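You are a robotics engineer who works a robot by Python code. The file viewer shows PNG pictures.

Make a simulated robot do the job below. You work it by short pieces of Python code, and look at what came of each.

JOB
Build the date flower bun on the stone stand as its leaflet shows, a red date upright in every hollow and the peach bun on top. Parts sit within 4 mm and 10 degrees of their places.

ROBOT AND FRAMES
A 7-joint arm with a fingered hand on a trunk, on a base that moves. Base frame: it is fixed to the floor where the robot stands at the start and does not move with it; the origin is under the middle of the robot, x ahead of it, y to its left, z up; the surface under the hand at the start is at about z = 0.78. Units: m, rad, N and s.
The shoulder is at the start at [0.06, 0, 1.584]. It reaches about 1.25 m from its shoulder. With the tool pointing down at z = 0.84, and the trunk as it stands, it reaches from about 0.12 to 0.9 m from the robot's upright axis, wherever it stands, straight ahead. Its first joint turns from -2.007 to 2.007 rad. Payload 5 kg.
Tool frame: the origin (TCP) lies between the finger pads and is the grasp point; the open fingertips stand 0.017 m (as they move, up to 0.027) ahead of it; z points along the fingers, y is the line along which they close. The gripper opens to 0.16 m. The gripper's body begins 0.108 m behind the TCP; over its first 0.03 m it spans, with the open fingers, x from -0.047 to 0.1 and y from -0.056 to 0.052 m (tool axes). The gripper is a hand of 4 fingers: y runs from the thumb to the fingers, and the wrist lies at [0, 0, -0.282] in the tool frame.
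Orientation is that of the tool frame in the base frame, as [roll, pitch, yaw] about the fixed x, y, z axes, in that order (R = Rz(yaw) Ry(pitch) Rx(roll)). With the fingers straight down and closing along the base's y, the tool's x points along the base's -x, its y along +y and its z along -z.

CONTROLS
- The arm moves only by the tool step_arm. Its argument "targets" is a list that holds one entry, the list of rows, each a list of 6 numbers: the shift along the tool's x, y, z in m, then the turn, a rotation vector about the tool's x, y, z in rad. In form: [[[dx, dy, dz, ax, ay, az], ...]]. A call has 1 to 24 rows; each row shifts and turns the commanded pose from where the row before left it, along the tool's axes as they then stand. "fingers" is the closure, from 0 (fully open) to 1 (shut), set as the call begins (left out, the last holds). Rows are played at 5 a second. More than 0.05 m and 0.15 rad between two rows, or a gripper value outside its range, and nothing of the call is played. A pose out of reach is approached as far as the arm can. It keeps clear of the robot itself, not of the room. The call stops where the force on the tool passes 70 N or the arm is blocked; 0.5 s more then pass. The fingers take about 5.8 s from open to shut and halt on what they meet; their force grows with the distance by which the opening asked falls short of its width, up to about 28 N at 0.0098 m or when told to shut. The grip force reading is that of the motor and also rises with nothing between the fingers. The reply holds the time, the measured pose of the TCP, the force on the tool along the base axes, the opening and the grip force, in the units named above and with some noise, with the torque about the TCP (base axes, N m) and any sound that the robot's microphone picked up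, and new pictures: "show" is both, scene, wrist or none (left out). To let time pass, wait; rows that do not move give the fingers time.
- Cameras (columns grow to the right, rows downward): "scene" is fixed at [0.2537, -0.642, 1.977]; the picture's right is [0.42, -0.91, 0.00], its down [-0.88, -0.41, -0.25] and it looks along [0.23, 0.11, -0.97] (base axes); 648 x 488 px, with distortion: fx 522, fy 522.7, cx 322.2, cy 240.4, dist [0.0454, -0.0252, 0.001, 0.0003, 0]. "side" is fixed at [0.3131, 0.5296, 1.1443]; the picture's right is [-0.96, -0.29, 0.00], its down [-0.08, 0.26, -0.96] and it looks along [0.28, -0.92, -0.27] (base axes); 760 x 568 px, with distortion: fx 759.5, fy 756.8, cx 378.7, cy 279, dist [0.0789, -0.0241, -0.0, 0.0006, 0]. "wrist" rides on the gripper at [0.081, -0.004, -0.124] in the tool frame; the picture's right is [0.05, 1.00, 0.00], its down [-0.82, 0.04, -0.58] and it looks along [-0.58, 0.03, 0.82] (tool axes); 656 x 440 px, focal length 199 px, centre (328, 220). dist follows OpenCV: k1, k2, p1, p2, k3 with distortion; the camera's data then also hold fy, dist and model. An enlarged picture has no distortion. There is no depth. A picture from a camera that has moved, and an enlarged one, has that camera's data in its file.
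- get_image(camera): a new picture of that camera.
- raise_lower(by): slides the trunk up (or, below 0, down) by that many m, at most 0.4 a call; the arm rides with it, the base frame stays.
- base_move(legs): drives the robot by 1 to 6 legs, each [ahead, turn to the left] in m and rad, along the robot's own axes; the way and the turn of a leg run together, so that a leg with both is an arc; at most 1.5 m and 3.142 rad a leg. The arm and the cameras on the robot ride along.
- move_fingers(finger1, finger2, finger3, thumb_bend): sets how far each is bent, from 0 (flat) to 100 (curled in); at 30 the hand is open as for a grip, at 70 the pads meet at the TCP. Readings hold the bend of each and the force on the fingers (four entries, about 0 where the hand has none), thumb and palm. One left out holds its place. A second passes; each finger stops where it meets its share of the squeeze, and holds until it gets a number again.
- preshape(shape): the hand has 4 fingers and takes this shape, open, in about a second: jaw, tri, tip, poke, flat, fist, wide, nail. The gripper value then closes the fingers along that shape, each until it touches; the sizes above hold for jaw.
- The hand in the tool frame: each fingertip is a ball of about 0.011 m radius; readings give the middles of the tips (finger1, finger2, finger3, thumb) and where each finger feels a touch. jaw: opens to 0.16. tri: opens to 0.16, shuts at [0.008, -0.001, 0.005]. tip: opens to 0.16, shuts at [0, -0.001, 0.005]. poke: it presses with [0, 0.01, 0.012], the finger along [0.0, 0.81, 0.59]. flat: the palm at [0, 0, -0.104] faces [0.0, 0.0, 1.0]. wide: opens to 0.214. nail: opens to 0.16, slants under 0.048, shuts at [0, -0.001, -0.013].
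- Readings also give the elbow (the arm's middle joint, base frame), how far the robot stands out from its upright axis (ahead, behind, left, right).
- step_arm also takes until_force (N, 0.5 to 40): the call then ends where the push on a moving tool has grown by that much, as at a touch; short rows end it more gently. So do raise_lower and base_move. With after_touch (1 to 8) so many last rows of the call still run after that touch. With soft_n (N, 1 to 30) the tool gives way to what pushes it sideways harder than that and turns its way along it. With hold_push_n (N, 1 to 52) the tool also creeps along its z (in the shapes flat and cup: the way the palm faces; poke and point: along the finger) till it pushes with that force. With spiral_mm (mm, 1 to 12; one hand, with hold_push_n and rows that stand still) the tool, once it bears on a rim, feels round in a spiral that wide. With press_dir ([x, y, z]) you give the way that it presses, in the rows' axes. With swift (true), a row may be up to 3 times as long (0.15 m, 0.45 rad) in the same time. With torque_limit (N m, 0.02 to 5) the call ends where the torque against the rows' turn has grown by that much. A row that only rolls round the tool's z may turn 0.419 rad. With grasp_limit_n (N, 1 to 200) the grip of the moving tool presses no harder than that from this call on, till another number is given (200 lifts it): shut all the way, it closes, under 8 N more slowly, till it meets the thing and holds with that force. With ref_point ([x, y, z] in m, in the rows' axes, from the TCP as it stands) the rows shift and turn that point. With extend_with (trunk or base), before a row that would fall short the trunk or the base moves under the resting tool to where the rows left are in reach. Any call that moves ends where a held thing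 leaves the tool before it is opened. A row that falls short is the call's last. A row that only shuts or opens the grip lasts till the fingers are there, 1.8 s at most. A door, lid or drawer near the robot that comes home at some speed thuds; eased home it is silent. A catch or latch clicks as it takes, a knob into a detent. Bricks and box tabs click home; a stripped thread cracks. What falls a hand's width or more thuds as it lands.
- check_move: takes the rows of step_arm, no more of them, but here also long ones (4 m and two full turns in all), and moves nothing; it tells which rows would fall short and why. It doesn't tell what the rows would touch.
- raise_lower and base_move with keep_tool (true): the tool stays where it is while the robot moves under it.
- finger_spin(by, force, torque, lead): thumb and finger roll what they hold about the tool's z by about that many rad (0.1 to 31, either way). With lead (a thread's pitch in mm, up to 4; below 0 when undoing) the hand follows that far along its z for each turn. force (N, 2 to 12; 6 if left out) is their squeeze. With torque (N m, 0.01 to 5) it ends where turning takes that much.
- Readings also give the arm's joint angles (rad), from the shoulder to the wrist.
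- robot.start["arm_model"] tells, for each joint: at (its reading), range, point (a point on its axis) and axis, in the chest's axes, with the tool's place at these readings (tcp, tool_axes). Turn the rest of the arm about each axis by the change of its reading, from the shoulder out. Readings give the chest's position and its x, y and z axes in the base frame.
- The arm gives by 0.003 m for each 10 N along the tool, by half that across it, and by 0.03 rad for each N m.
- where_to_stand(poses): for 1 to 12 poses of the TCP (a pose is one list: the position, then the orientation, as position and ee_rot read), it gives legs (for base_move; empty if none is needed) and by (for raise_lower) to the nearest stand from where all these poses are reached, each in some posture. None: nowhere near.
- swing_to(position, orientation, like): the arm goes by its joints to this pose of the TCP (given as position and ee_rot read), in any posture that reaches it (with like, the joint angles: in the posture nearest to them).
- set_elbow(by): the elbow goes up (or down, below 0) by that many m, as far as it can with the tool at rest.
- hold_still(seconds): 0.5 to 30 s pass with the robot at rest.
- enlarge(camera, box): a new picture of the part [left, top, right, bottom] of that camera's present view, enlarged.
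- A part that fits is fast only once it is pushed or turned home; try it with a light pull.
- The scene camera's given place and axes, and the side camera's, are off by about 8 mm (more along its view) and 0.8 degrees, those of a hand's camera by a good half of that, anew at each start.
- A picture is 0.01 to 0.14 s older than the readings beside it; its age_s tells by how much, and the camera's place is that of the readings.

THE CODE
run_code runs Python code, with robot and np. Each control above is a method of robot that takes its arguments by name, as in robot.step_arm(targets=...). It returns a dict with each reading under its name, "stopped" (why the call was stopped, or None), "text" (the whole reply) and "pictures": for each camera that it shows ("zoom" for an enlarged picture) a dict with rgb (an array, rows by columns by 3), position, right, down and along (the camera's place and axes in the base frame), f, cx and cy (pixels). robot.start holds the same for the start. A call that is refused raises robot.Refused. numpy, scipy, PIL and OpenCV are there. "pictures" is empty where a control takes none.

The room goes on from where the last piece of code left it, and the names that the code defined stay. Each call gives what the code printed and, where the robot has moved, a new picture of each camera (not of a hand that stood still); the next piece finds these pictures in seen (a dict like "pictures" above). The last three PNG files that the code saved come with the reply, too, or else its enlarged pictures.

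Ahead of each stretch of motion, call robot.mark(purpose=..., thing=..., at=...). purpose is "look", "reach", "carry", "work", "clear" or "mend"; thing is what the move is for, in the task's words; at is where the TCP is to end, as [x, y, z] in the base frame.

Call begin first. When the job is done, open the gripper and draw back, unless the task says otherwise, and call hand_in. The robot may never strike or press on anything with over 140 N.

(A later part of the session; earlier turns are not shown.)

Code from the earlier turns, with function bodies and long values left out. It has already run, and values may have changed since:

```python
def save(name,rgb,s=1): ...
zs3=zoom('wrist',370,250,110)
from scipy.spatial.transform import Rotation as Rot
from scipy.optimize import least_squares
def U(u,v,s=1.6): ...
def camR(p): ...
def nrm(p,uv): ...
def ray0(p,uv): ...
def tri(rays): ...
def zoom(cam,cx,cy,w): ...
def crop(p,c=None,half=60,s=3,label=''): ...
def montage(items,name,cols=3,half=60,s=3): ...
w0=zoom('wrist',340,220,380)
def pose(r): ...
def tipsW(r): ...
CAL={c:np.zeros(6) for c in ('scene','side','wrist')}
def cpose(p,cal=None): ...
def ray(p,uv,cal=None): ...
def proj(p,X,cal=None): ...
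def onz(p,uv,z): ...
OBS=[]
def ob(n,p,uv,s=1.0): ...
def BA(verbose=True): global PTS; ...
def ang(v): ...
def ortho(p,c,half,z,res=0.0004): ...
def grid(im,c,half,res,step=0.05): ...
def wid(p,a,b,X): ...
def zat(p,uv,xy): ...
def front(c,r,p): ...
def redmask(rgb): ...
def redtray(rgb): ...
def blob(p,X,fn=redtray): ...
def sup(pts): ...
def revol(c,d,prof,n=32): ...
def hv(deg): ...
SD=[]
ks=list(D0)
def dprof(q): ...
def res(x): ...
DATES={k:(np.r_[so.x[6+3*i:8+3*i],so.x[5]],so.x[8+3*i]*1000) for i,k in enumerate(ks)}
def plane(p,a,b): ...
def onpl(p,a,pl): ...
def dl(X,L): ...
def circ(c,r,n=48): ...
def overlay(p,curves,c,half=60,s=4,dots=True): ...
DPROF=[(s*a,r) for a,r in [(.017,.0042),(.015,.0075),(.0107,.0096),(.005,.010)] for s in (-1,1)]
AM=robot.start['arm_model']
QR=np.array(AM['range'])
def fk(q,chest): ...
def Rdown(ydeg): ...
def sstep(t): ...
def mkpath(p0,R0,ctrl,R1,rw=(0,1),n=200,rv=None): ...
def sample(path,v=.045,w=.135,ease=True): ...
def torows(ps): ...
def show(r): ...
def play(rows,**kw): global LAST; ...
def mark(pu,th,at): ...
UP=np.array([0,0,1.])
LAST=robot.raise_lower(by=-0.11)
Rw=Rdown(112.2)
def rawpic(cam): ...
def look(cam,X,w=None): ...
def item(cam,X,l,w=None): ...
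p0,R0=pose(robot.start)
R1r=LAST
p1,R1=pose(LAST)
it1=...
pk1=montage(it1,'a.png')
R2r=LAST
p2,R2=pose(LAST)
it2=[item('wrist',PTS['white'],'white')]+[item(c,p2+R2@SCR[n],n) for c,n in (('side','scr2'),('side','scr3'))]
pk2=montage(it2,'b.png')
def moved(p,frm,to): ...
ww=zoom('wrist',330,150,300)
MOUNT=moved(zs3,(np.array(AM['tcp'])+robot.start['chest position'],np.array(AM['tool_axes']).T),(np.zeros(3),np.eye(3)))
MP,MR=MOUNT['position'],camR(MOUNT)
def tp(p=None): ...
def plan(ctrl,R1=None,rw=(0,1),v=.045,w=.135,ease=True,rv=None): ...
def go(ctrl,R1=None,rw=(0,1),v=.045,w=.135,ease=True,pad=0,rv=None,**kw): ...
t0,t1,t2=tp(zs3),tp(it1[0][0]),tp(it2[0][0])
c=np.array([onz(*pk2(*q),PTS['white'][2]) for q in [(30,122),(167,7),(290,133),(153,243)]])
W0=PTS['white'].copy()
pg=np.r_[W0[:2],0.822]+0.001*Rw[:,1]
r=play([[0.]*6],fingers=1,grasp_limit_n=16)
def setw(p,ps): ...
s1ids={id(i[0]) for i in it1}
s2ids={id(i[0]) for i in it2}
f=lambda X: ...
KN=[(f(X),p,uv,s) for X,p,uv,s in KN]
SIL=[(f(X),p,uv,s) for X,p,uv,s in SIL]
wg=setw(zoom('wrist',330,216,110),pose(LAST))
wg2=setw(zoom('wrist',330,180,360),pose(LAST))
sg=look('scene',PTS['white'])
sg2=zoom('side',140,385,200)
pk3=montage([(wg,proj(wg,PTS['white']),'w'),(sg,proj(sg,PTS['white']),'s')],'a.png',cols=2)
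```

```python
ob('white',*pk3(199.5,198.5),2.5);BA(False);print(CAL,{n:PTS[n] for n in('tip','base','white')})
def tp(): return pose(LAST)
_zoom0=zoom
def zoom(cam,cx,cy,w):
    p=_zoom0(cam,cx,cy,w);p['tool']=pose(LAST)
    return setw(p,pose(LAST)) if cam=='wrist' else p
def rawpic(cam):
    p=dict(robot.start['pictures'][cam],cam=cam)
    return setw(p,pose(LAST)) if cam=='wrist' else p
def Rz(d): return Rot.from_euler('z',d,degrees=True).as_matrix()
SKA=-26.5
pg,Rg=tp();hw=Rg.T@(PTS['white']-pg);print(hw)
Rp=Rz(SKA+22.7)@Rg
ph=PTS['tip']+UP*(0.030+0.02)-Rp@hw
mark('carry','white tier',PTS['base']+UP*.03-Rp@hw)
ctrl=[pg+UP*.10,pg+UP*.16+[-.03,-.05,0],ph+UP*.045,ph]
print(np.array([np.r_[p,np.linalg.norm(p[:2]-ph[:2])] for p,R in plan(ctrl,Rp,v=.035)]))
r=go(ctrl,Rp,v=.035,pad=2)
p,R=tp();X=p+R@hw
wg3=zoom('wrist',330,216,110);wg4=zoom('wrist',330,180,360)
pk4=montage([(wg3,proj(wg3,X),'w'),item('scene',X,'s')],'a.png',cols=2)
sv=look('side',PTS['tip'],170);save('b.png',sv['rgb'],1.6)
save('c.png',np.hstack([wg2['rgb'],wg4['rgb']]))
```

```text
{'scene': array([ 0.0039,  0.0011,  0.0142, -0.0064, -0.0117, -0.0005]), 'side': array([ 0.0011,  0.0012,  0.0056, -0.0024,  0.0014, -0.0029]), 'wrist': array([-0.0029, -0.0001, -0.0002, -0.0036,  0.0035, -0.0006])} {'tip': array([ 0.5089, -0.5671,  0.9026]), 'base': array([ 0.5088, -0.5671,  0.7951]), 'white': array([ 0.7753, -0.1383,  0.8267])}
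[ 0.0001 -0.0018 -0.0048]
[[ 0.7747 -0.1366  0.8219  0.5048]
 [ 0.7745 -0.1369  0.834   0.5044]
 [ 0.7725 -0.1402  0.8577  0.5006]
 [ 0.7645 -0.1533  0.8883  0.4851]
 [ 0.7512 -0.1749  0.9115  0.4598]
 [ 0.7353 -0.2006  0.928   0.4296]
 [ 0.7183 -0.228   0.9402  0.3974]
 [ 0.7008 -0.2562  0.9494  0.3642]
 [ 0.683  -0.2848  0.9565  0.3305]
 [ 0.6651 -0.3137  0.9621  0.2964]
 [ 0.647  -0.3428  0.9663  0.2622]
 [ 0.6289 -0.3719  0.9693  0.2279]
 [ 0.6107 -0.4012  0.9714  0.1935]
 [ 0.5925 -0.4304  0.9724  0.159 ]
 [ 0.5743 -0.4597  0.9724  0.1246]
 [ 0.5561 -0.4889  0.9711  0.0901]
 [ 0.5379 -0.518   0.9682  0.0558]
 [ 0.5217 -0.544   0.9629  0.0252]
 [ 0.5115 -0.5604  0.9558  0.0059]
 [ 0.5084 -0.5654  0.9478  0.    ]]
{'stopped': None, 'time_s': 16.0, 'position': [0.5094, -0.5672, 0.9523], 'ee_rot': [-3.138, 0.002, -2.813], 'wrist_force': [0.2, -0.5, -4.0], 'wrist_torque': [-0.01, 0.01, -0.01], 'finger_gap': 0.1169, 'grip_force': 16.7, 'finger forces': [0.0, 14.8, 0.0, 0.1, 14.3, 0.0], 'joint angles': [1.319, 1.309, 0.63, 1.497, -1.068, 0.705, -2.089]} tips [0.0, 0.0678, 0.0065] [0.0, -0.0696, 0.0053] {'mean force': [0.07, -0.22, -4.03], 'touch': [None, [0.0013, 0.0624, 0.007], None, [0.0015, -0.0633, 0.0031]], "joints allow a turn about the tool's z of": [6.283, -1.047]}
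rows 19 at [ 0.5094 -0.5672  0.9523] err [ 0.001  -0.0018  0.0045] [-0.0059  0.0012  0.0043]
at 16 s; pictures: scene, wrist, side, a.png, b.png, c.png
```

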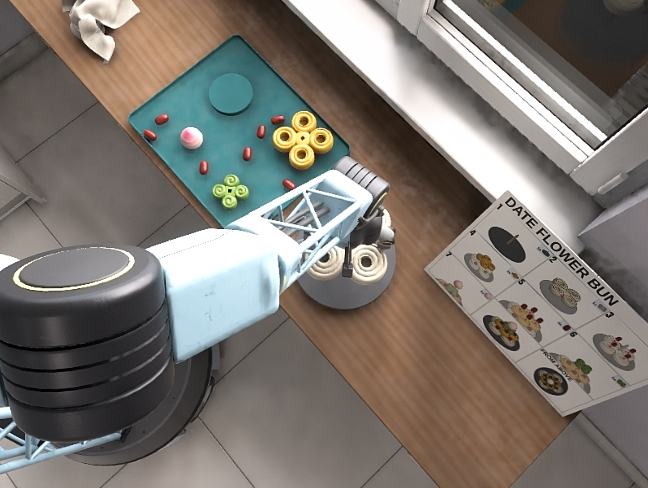

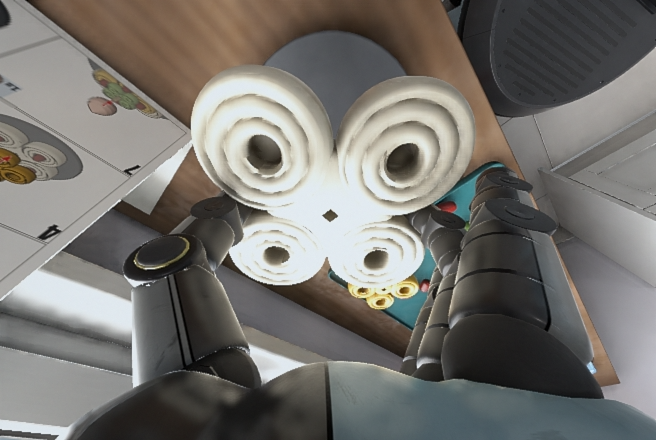

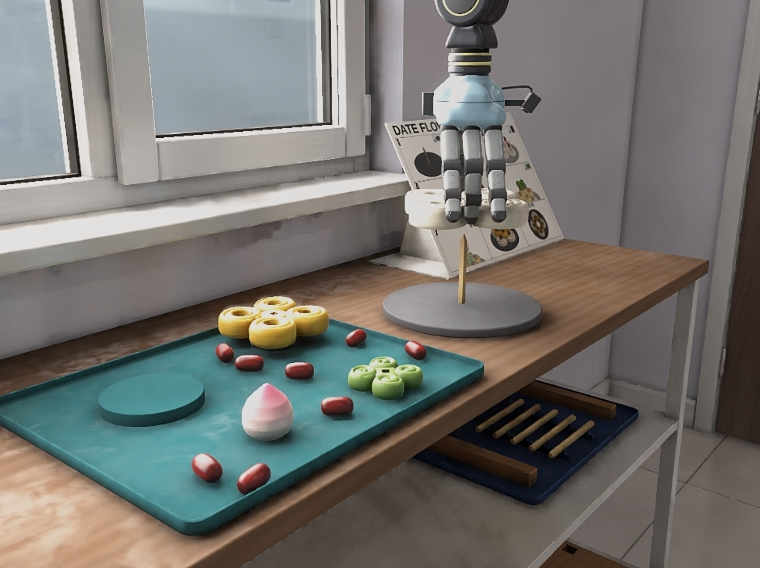

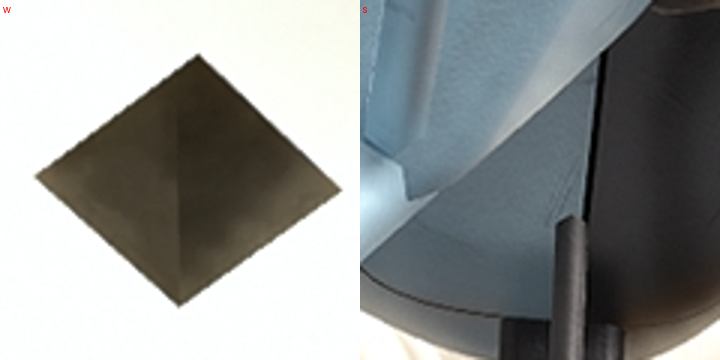

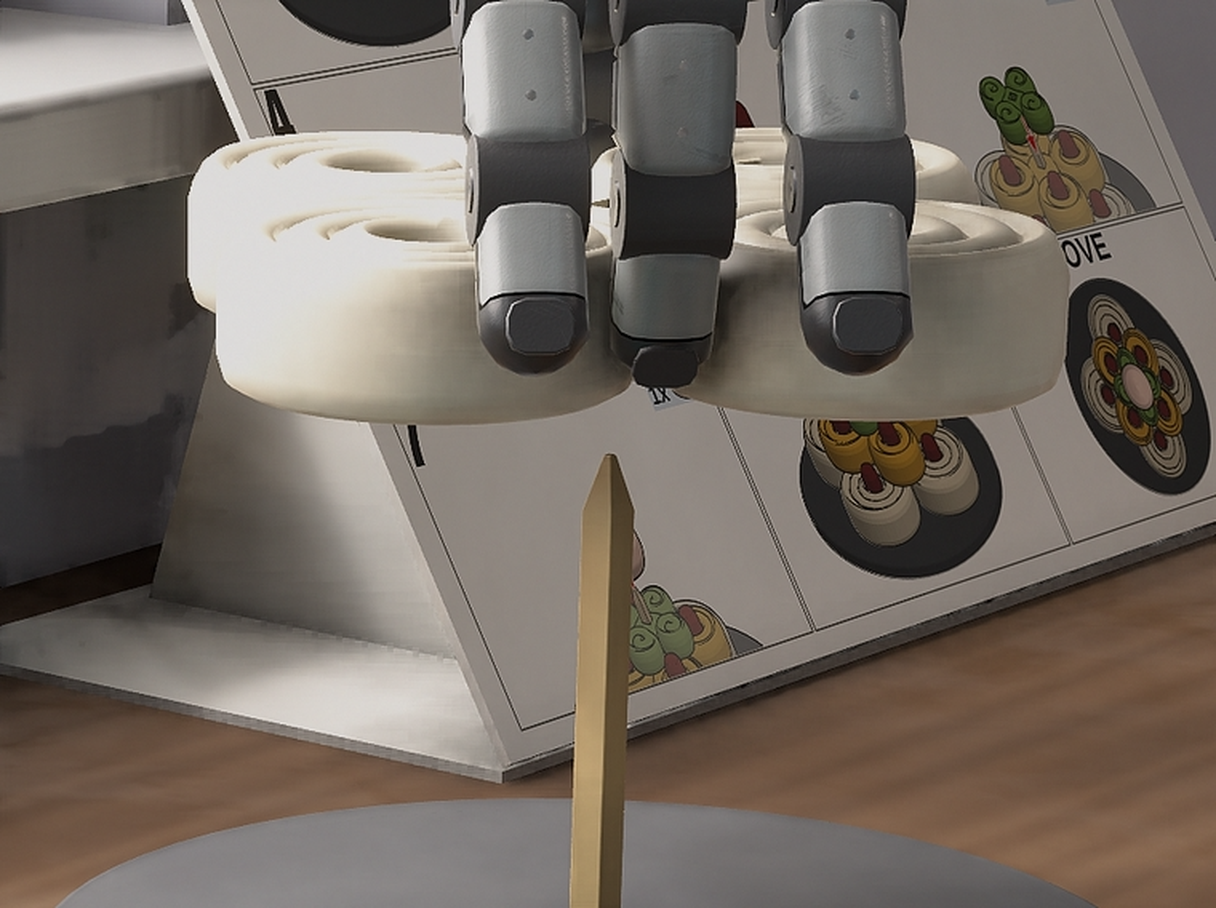

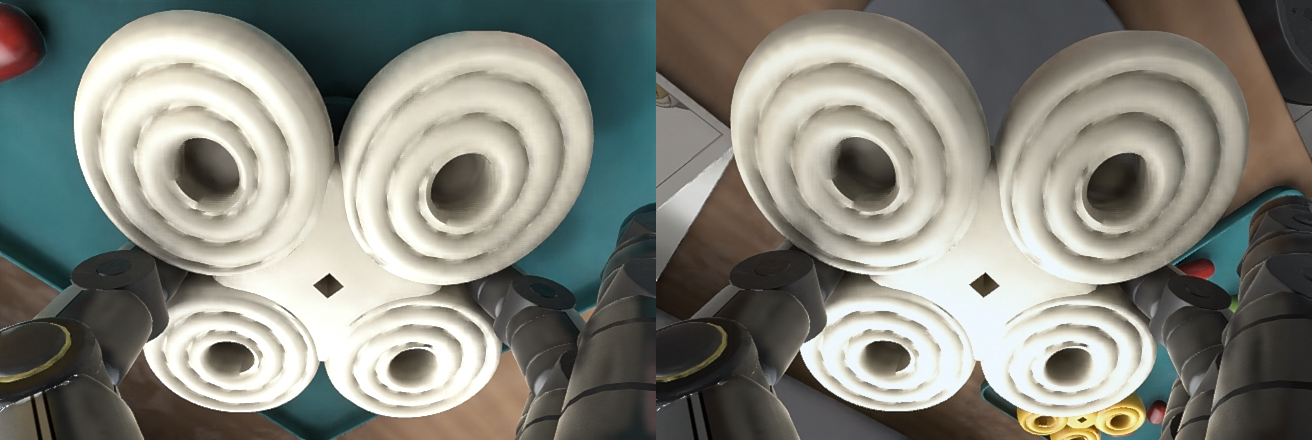

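```python
hw=np.array([0.0001,-0.0018,-0.0042])
t1=PTS['tip']+UP*(0.030+0.004)-Rp@hw;t2=PTS['tip']-UP*0.004-Rp@hw
r=go([t1+UP*.008,t1,t1,t2],Rp,rw=(0,.4),v=.005,ease=False,until_force=5)
p,R=tp();X=p+R@hw
wg3=zoom('wrist',330,216,110)
pk4=montage([(wg3,proj(wg3,X),'w')],'a.png',cols=1,half=90,s=4)
print((proj(wg3,PTS['tip'])-np.round(proj(wg3,X))+90.5)*4)
```

```text
{'stopped': None, 'time_s': 18.7, 'position': [0.5094, -0.566, 0.8942], 'ee_rot': [3.136, 0.0, -2.816], 'wrist_force': [-1.3, -2.8, -3.2], 'wrist_torque': [0.0, 0.01, 0.01], 'finger_gap': 0.1165, 'grip_force': 16.0, 'finger forces': [0.1, 14.9, 0.1, 0.1, 15.9, 0.0], 'joint angles': [1.299, 1.403, 0.606, 1.428, -1.101, 0.681, -2.087]} tips [0.0, 0.0678, 0.0065] [-0.0003, -0.072, 0.0051] {'touch': [None, [-0.0002, 0.0624, 0.0071], None, [-0.0001, -0.064, 0.0035]], "joints allow a turn about the tool's z of": [6.283, -0.873]}
rows 12 at [ 0.5094 -0.566   0.8942] err [ 0.001  -0.0006 -0.0002] [0.0022 0.006  0.0013]
[396.2618 422.0552]
at 19 s; pictures: scene, wrist, side, a.png
```

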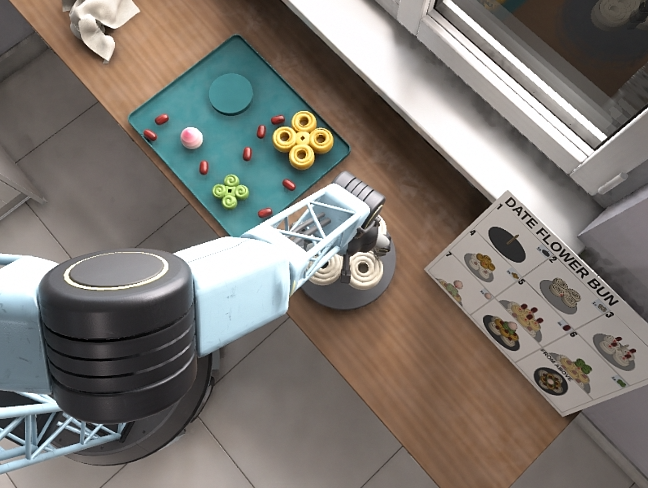

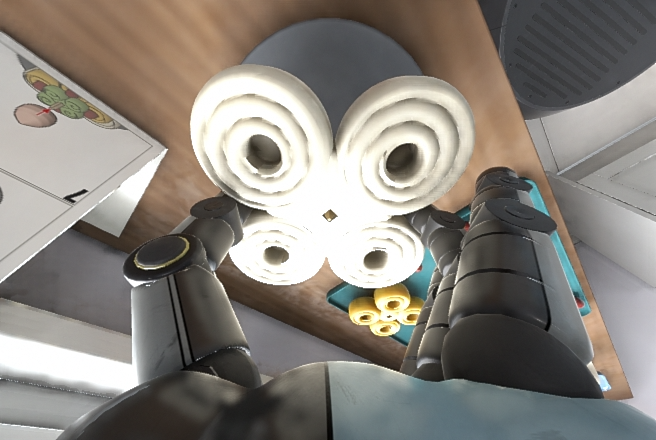

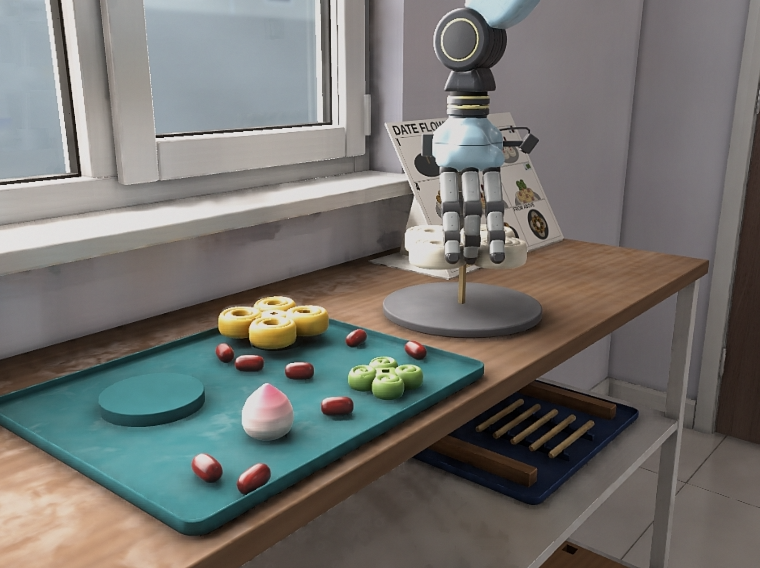

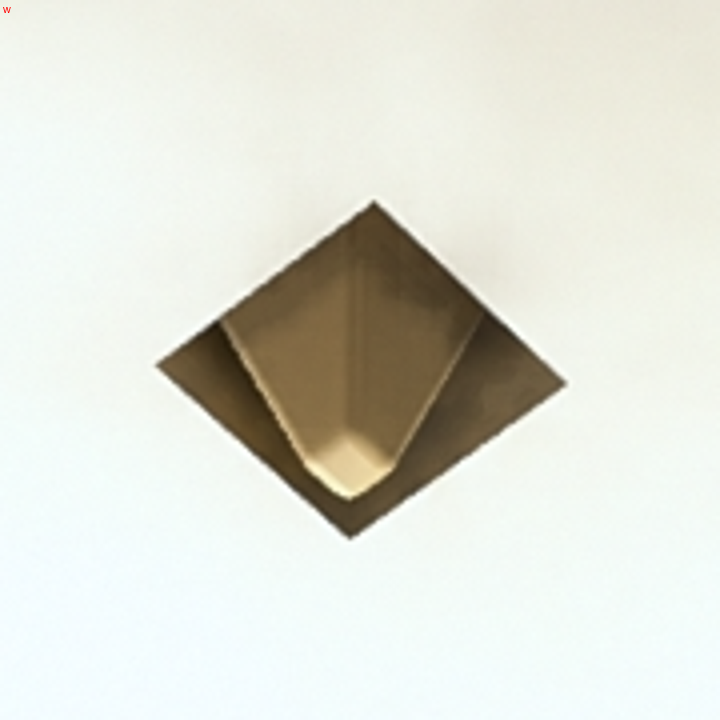

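```python
ob('tip',*pk4(350,465),2.5);BA(False);print(CAL,{n:PTS[n] for n in('tip','base','white')})
print([(n,p['cam'],np.round(proj(p,PTS[n])-uv,1).tolist()) for n,p,uv,s in OBS[-12:]])
p,R=tp();xy=p[:2]+[-.0006,-.0014]
r=go([np.r_[xy,p[2]-.005],np.r_[xy,p[2]-.01],np.r_[xy,.8195]],Rp,v=.005,until_force=6)
print(r['text'])
```

```text
{'scene': array([ 0.0033,  0.0015,  0.0131, -0.0057, -0.0108, -0.0025]), 'side': array([ 0.0028,  0.0023,  0.0055, -0.0008, -0.0005, -0.0021]), 'wrist': array([-0.002 , -0.0007,  0.0003, -0.0067,  0.0008, -0.0018])} {'tip': array([ 0.5094, -0.5675,  0.9031]), 'base': array([ 0.5094, -0.5675,  0.7955]), 'white': array([ 0.7751, -0.138 ,  0.8271])}
[('tip', 'wrist', [-1.6, 0.9]), ('base', 'wrist', [-1.8, 0.9]), ('BL', 'wrist', [-1.5, 1.1]), ('BR', 'wrist', [-1.7, 1.0]), ('white', 'wrist', [3.6, 1.7]), ('scr3', 'side', [1.9, 0.2]), ('scr3', 'scene', [-2.4, 0.2]), ('scr2', 'scene', [-2.3, 0.2]), ('scr2', 'side', [0.7, 0.3]), ('scr3', 'side', [0.9, 0.4]), ('white', 'wrist', [-3.2, -0.7]), ('tip', 'wrist', [2.6, -4.8])]
{'stopped': None, 'time_s': 22.8, 'position': [0.5091, -0.5672, 0.8209], 'ee_rot': [-3.138, 0.008, -2.819], 'wrist_force': [-1.9, 0.9, -3.1], 'wrist_torque': [-0.04, 0.01, 0.0], 'finger_gap': 0.1164, 'grip_force': 16.0, 'finger forces': [0.1, 16.4, 0.0, 0.1, 15.0, 0.0], 'joint angles': [1.264, 1.52, 0.562, 1.318, -1.11, 0.625, -2.103]} tips [0.0, 0.0678, 0.0065] [-0.0005, -0.0698, 0.0037] {'touch': [None, [-0.0006, 0.0624, 0.0068], None, [-0.0006, -0.0626, 0.0032]], "joints allow a turn about the tool's z of": [6.283, -0.873]}
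rows 18 at [ 0.5091 -0.5672  0.8209] err [0.0003 0.0002 0.0014] [-0.004  -0.0045 -0.0017]
time_s: 22.8
position: [0.5091, -0.5672, 0.8209]
ee_rot: [-3.138, 0.008, -2.819]
wrist_force: [-1.9, 0.9, -3.1]
wrist_torque: [-0.04, 0.01, 0.0]
finger_gap: 0.1164
grip_force: 16.0
shape: tip
bend: [15.0, 41.0, 15.0, 41.0]
finger forces: [0.1, 16.4, 0.0, 0.1, 15.0, 0.0]
fingertips: [[0.0301, 0.1078, -0.0015], [0.0, 0.0678, 0.0065], [-0.0297, 0.1078, -0.0019], [-0.0005, -0.0698, 0.0037]]
touch: [-, [-0.0006, 0.0624, 0.0068], -, [-0.0006, -0.0626, 0.0032]]
joint angles: [1.264, 1.52, 0.562, 1.318, -1.11, 0.625, -2.103]
elbow: [0.2336, -0.4697, 1.4613]
joints allow a turn about the tool's z of: [6.283, -0.873]
trunk travel left (down, up): [-0.829, 0.161]
robot x, y, heading: [-0.0008, 0.0016, -0.002]
stands out: [0.57, 0.31, 0.35, 0.664]
chest position: [-0.0006, -0.0007, 1.473]
chest axes: [[1.0, 0.0, -0.0001], [0.0, 1.0, 0.0003], [0.0001, -0.0003, 1.0]]
at 23 s; pictures: scene, wrist, side
```

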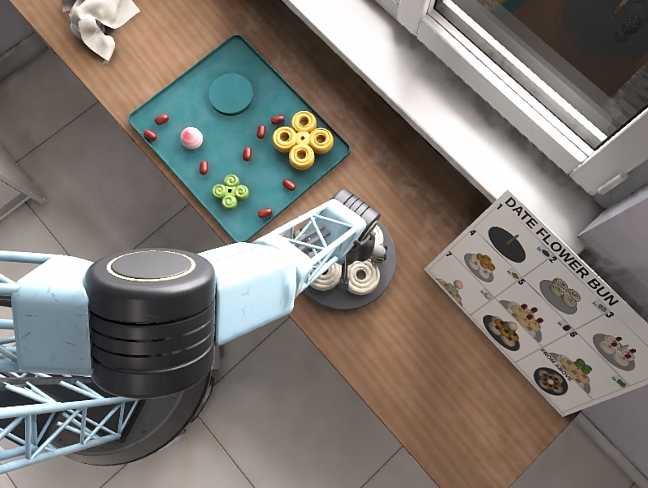

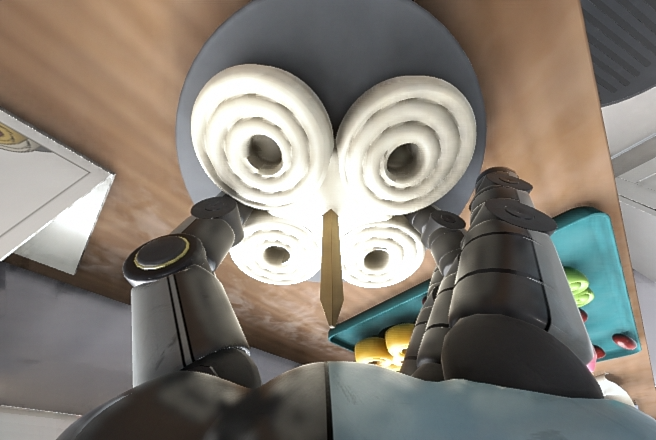

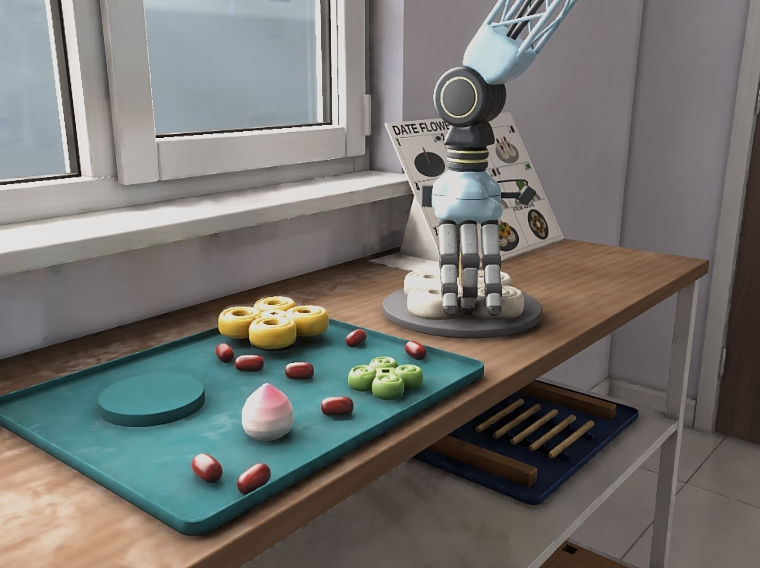

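```python
it5=[item('wrist',PTS['tip'],'tip'),item('wrist',PTS['BL'],'BL'),item('wrist',PTS['green'],'green')]
pk5=montage(it5,'a.png')
p,R=tp()
r=go([p+[-.0004,0,-.003]],v=.001,ease=False,until_force=4)
mark('clear','white tier',p+UP*.12)
r=play([[0.]*6],fingers=0.1)
```

```text
{'stopped': "stopped in row 4: the force on the tool changed by as much as was asked; the commanded pose now lies on the row's line, as far along as the tool got", 'time_s': 24.1, 'position': [0.5091, -0.5669, 0.8208], 'ee_rot': [-3.138, 0.008, -2.819], 'wrist_force': [-2.1, -0.9, -1.9], 'wrist_torque': [-0.03, 0.03, 0.02], 'finger_gap': 0.1163, 'grip_force': 15.9, 'finger forces': [0.0, 15.6, 0.0, 0.0, 16.5, 0.0], 'joint angles': [1.262, 1.52, 0.56, 1.319, -1.11, 0.625, -2.101]} tips [0.0, 0.0678, 0.0065] [-0.0005, -0.0698, 0.0037] {'touch': [None, [-0.0003, 0.0629, 0.0066], None, [-0.0001, -0.0628, 0.0032]], "joints allow a turn about the tool's z of": [6.283, -0.873], 'stopped in row 4': "the force on the tool changed by as much as was asked; the commanded pose now lies on the row's line, as far along as the tool got"}
rows 4 at [ 0.5091 -0.5669  0.8208] err [0.0004 0.0003 0.0029] [0. 0. 0.]
{'stopped': None, 'time_s': 26.0, 'position': [0.5107, -0.5655, 0.8196], 'ee_rot': [-3.14, 0.01, -2.819], 'wrist_force': [-0.7, 1.1, 0.9], 'wrist_torque': [-0.02, -0.01, 0.01], 'finger_gap': 0.1451, 'grip_force': 0.1, 'finger forces': [0.0, 0.0, 0.0, 0.0, 0.0, 0.0], 'joint angles': [1.262, 1.52, 0.56, 1.319, -1.108, 0.625, -2.101]} tips [0.0005, 0.0828, 0.0073] [-0.0003, -0.0849, 0.0039] {'mean force': [-1.1, -0.89, -0.06], "joints allow a turn about the tool's z of": [6.283, -0.873]}
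at 26 s; pictures: scene, wrist, side, a.png
```

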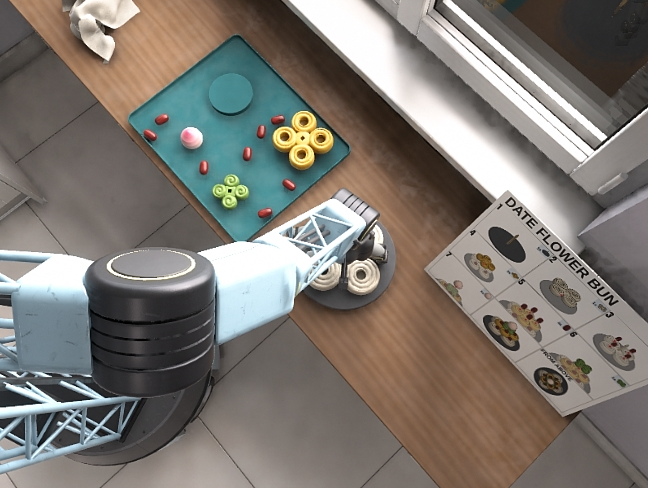

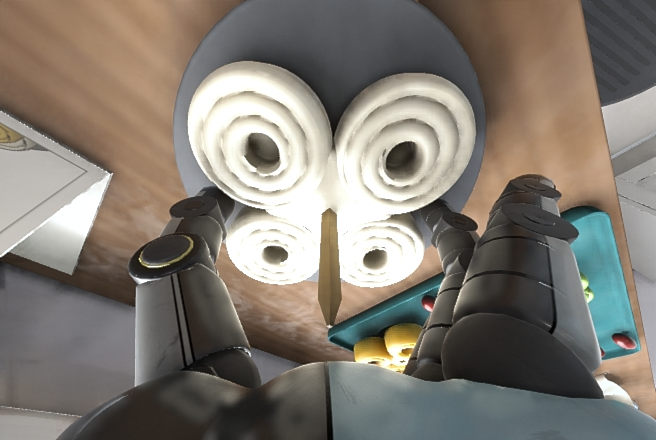

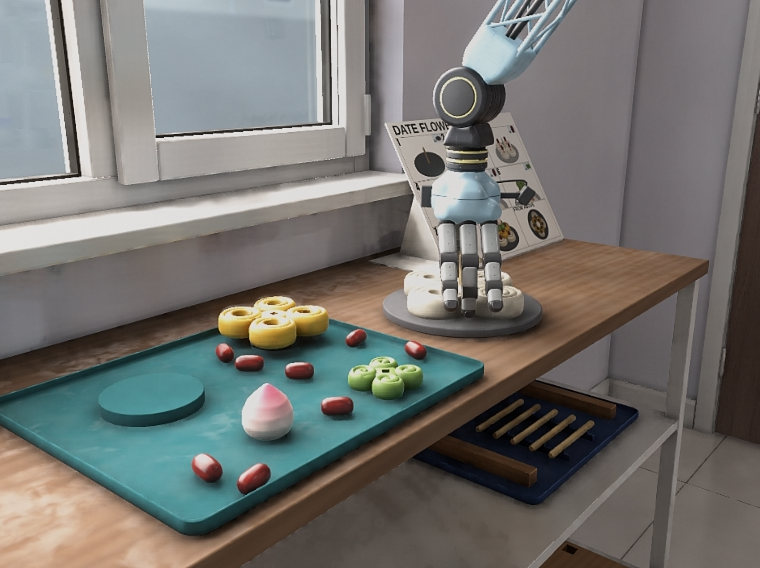

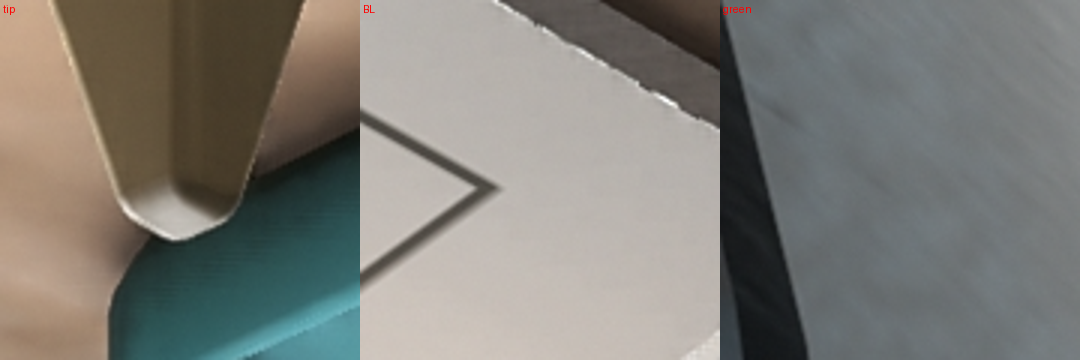

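```python
def Rt(psi,t):
    # psi: azimuth of tool x; t>0: the wrist leans toward psi (camera low), t<0: away from it (camera high)
    return Rdown(psi-90)@Rot.from_euler('y',-t,degrees=True).as_matrix()
print(Rt(0,45)[:,2],Rt(0,45)[:,0])
def iksim(ps,q=None,chest=None,k=.05):
    q=np.array(LAST['joint angles'] if q is None else q,float);chest=np.array(LAST['chest position'] if chest is None else chest);out=[]
    for p,R in ps:
        for it in range(12):
            x,Rc,P,A=fk(q,chest);e=np.r_[p-x,.3*Rot.from_matrix(R@Rc.T).as_rotvec()]
            J=np.r_[np.cross(A,x-P).T,.3*A.T];Ji=J.T@np.linalg.inv(J@J.T+1e-4*np.eye(6))
            g=np.zeros(7);g[2]=.6-q[2];m=(q-QR.mean(1))/(np.ptp(QR,axis=1)/2);g-=2*m**7
            q=np.clip(q+Ji@e+(k if it<6 else 0)*(np.eye(7)-Ji@J)@g,QR[:,0],QR[:,1])
        out.append(np.r_[q,np.linalg.norm(e),P[3][2]])
    return np.array(out)
def seg(a,b,h=.1): return sample(mkpath(a[0],a[1],[a[0]+UP*h,b[0]+UP*h,b[0]],b[1]))
def refit_dates():
    def res(x):
        r=[]
        for k,p,h in SD:
            i=ks.index(k);v=x[1+3*i:4+3*i]
            r+=list(sup(proj(p,revol(np.r_[v[:2],x[0]],hv(v[2]*1000),DPROF)))-h)
        return np.array(r)
    so=least_squares(res,np.r_[.793,np.concatenate([[*DATES[k][0][:2],DATES[k][1]/1000] for k in ks])],loss='soft_l1',x_scale=.001)
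    for i,k in enumerate(ks): DATES[k]=(np.r_[so.x[1+3*i:3+3*i],so.x[0]],so.x[3+3*i]*1000)
    print(np.std(so.fun),{k:(v[0].round(4).tolist(),round(v[1],1)) for k,v in DATES.items()})
refit_dates()
C0=PTS['tip'][:2]
HW={a:np.r_[C0,.827]+.06*hv(a) for a in (-26.5,63.5,153.5,243.5)}
for k,psi,th,ln in [('C',203,153.5,180),('C',203,243.5,230),('D',198,243.5,230),('H',134,153.5,140),('H',134,63.5,120),('G',77,63.5,77),('G',77,-26.5,55),('G',257,243.5,235),('D',18,-26.5,45)]:
    a=(DATES[k][0],Rt(psi,-40));b=(HW[th]+UP*.015,Rt(ln,50))
    ps1=seg(tp(),a);ps2=seg(a,b)
    o1=iksim(ps1);o2=iksim(ps2,o1[-1,:7])
    print(k,psi,th,ln,o1[-1].round(2),o2[-1].round(2),o2[:,7].max().round(3),np.abs(np.diff(o2[:,:7],axis=0)).max().round(2))
    pp=ps1[::3]+ps2[:-1:2]+[ps2[-1]]
    print('   ',robot.check_move(targets=[torows(pp)])['text'].split('fingertips')[0])
```

```text
[-0.7071 -0.     -0.7071] [ 0.7071  0.     -0.7071]
1.2686816048374694 {'A': ([0.587, -0.0132, 0.7942], np.float64(80.5)), 'B': ([0.6353, -0.0182, 0.7942], np.float64(-34.6)), 'C': ([0.5673, -0.1715, 0.7942], np.float64(22.9)), 'D': ([0.6428, -0.25, 0.7942], np.float64(18.9)), 'E': ([0.7097, -0.2544, 0.7942], np.float64(15.4)), 'F': ([0.755, -0.2771, 0.7942], np.float64(-48.4)), 'G': ([0.6144, -0.3761, 0.7942], np.float64(78.3)), 'H': ([0.5283, -0.356, 0.7942], np.float64(-45.5))}
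C 203 153.5 180 [ 0.51  1.66  0.53  1.27 -1.09  1.25 -1.44  0.    1.39] [ 1.86  1.7   0.7   1.62 -2.17 -0.16 -1.27  0.    1.38] 0.0 0.21
    every row is in reach

C 203 243.5 230 [ 0.51  1.66  0.53  1.27 -1.09  1.25 -1.44  0.    1.39] [ 1.49  2.18  1.95  0.53 -1.36  1.55 -3.    0.17  1.2 ] 0.172 0.32
    would fall short: row 12, 13 (row 12: the arm would meet the robot's body; short by 0.053 m and 0.227 rad; another posture of the arm reaches the last pose; with extend_with the robot looks for a place from which the rows are in reach)

D 198 243.5 230 [ 0.5   1.76  0.54  0.87 -1.    1.4  -1.67  0.    1.34] [ 1.49  2.18  1.95  0.53 -1.36  1.55 -3.    0.17  1.2 ] 0.172 0.32
    would fall short: row 11, 12, 13 (row 11: the arm would meet the robot's body; short by 0.028 m and 0.105 rad; another posture of the arm reaches the last pose; with extend_with the robot looks for a place from which the rows are in reach)

H 134 153.5 140 [ 0.95  1.74  0.55  0.93 -0.59  1.31 -1.21  0.    1.35] [ 0.89  1.47 -0.15  1.85 -0.29 -1.09 -1.45  0.    1.48] 0.0 0.4
    every row is in reach

H 134 63.5 120 [ 0.95  1.74  0.55  0.93 -0.59  1.31 -1.21  0.    1.35] [ 0.2   1.6  -0.52  1.79  0.27 -0.81 -0.8   0.    1.42] 0.0 0.41
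    every row is in reach

G 77 63.5 77 [ 1.13  1.74  0.6   0.99 -0.17  0.97 -0.7   0.    1.35] [-0.07  1.72 -0.74  1.52 -0.47  0.19  0.78  0.    1.37] 0.0 0.17
    every row is in reach

G 77 -26.5 55 [ 1.13  1.74  0.6   0.99 -0.17  0.97 -0.7   0.    1.35] [ 0.55  1.62 -0.06  1.03 -1.1   0.95  0.94  0.    1.41] 0.0 0.14
    every row is in reach

G 257 243.5 235 [ 0.62  1.58  0.38  1.44 -1.79  1.02 -1.88  0.    1.43] [ 1.37  2.12  1.94  0.31 -1.32  1.61 -3.    0.22  1.23] 0.219 0.26
    would fall short: row 10, 11, 12, 13 (row 10: joint 7 at its end (1 is at the shoulder); short by 0.026 m and 0.122 rad; the last pose is in reach with the trunk moved by -0.05 m; with extend_with the robot looks for a place from which the rows are in reach)

D 18 -26.5 45 [ 1.31  1.74  0.69  1.74 -2.86  0.27 -3.    0.17  1.36] [ 0.2   1.89 -0.99  0.85 -2.8  -0.96 -2.77  0.    1.29] 0.171 0.17
    would fall short: row 7, 8, 9, 10, 11 (row 7: joint 5, 7 at its end (1 is at the shoulder); short by 0.018 m and 0.14 rad; another posture of the arm reaches the last pose; with extend_with the robot looks for a place from which the rows are in reach)
at 26 s; pictures: scene, wrist, side
```

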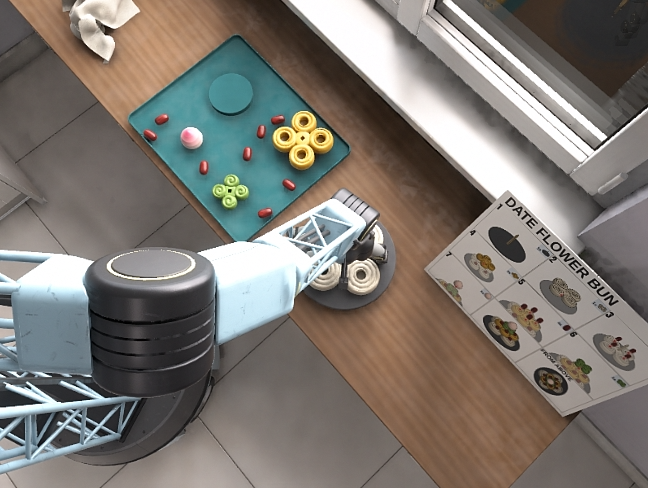

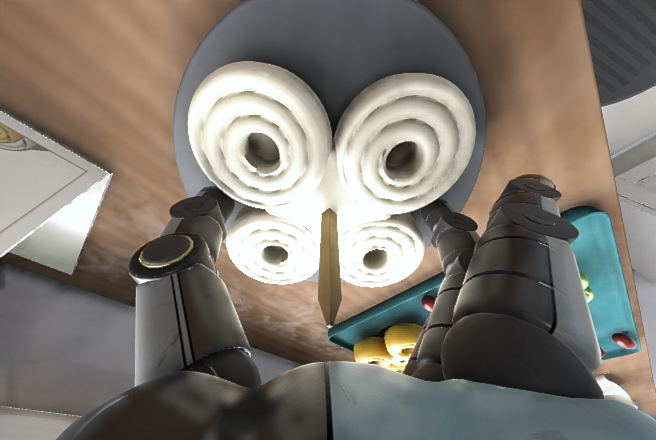

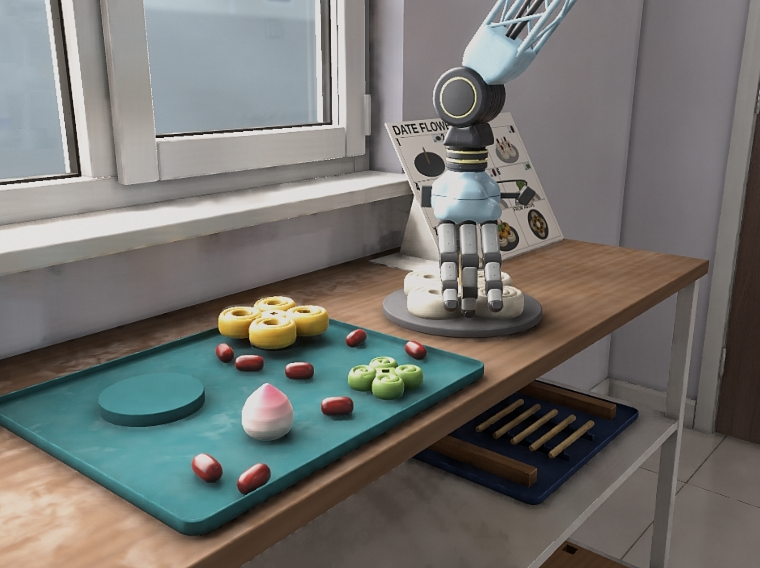

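```python
ww2=zoom('wrist',330,180,360)
p,R=tp()
cB,aB=DATES['B'];RB=Rt(aB+180,-38)
PIN=np.array([0,-.001,.005])
gB=cB-hv(aB+180)*.005+UP*.003-RB@PIN
hB=gB+UP*.05
ctrl=[p+UP*.16,p+UP*.22+[0,.04,0],hB+UP*.10,hB]
ps=plan(ctrl,RB,rw=(.15,.95));print(np.array([np.r_[a,np.degrees(Rot.from_matrix(R.T@b).magnitude())] for a,b in ps]))
print(robot.check_move(targets=[torows(ps)])['text'])
mark('reach','red date',gB)
r=go(ctrl,RB,rw=(.15,.95),fingers=.76);print(r['text'])
p,R=tp();a=look('side',p-R[:,2]*.04,330);save('a.png',a['rgb'],1.6)
zw2=look('scene',np.r_[C0,.827]);save('b.png',zw2['rgb'],1.6)
sw2=look('side',np.r_[C0,.84],150);save('c.png',sw2['rgb'],1.6)
```

```text
[[ 0.5107 -0.5655  0.8196  0.    ]
 [ 0.5107 -0.5653  0.835   0.    ]
 [ 0.5109 -0.5633  0.8657  0.    ]
 [ 0.5128 -0.5524  0.9081  0.0671]
 [ 0.5181 -0.5263  0.9425  3.2711]
 [ 0.5264 -0.4886  0.9631  9.4215]
 [ 0.536  -0.447   0.9731 16.2064]
 [ 0.5462 -0.4044  0.9768 22.8324]
 [ 0.5565 -0.3617  0.9763 29.1226]
 [ 0.567  -0.3191  0.973  35.0462]
 [ 0.5775 -0.2768  0.9673 40.6067]
 [ 0.588  -0.2349  0.9595 45.8061]
 [ 0.5985 -0.1933  0.9497 50.6374]
 [ 0.6089 -0.1523  0.9379 55.0733]
 [ 0.6192 -0.1121  0.9235 59.0467]
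 [ 0.6292 -0.0732  0.9055 62.3978]
 [ 0.6376 -0.0412  0.884  64.492 ]
 [ 0.6418 -0.025   0.8638 64.8378]
 [ 0.6426 -0.022   0.8511 64.8378]]
every row is in reach
fingertips at the last pose, as now bent (base frame): [[0.697, 0.086, 0.882], [0.685, 0.048, 0.848], [0.736, 0.059, 0.844], [0.591, -0.092, 0.85]]
{'stopped': None, 'time_s': 30.1, 'position': [0.642, -0.0256, 0.8534], 'ee_rot': [3.141, -0.666, 2.541], 'wrist_force': [0.2, 0.4, -0.5], 'wrist_torque': [-0.02, 0.0, -0.01], 'finger_gap': 0.0391, 'grip_force': 0.0, 'finger forces': [0.0, 0.0, 0.0, 0.0, 0.1, 0.0], 'joint angles': [0.536, 1.599, 0.609, 1.218, -0.496, 1.121, -0.904]} tips [0.0006, 0.0304, 0.006] [0.0, -0.032, 0.0045] {"joints allow a turn about the tool's z of": [4.712, -2.269]}
rows 18 at [ 0.642  -0.0256  0.8534] err [-0.0006 -0.0036  0.0023] [0.002  0.002  0.0036]
time_s: 30.1
position: [0.642, -0.0256, 0.8534]
ee_rot: [3.141, -0.666, 2.541]
wrist_force: [0.2, 0.4, -0.5]
wrist_torque: [-0.02, 0.0, -0.01]
finger_gap: 0.0391
grip_force: 0.0
shape: tip
bend: [1.0, 60.0, 1.0, 60.0]
finger forces: [0.0, 0.0, 0.0, 0.0, 0.1, 0.0]
fingertips: [[0.0301, 0.1246, -0.0148], [0.0006, 0.0304, 0.006], [-0.0298, 0.1251, -0.0148], [0.0, -0.032, 0.0045]]
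joint angles: [0.536, 1.599, 0.609, 1.218, -0.496, 1.121, -0.904]
elbow: [0.502, -0.2328, 1.4246]
joints allow a turn about the tool's z of: [4.712, -2.269]
trunk travel left (down, up): [-0.829, 0.161]
robot x, y, heading: [-0.0008, 0.0016, -0.002]
stands out: [0.842, 0.31, 0.35, 0.35]
chest position: [0.0009, 0.0008, 1.4718]
chest axes: [[1.0, 0.0, -0.0002], [0.0, 1.0, 0.0], [0.0002, 0.0, 1.0]]
at 30 s; pictures: scene, wrist, side, a.png, b.png, c.png
```

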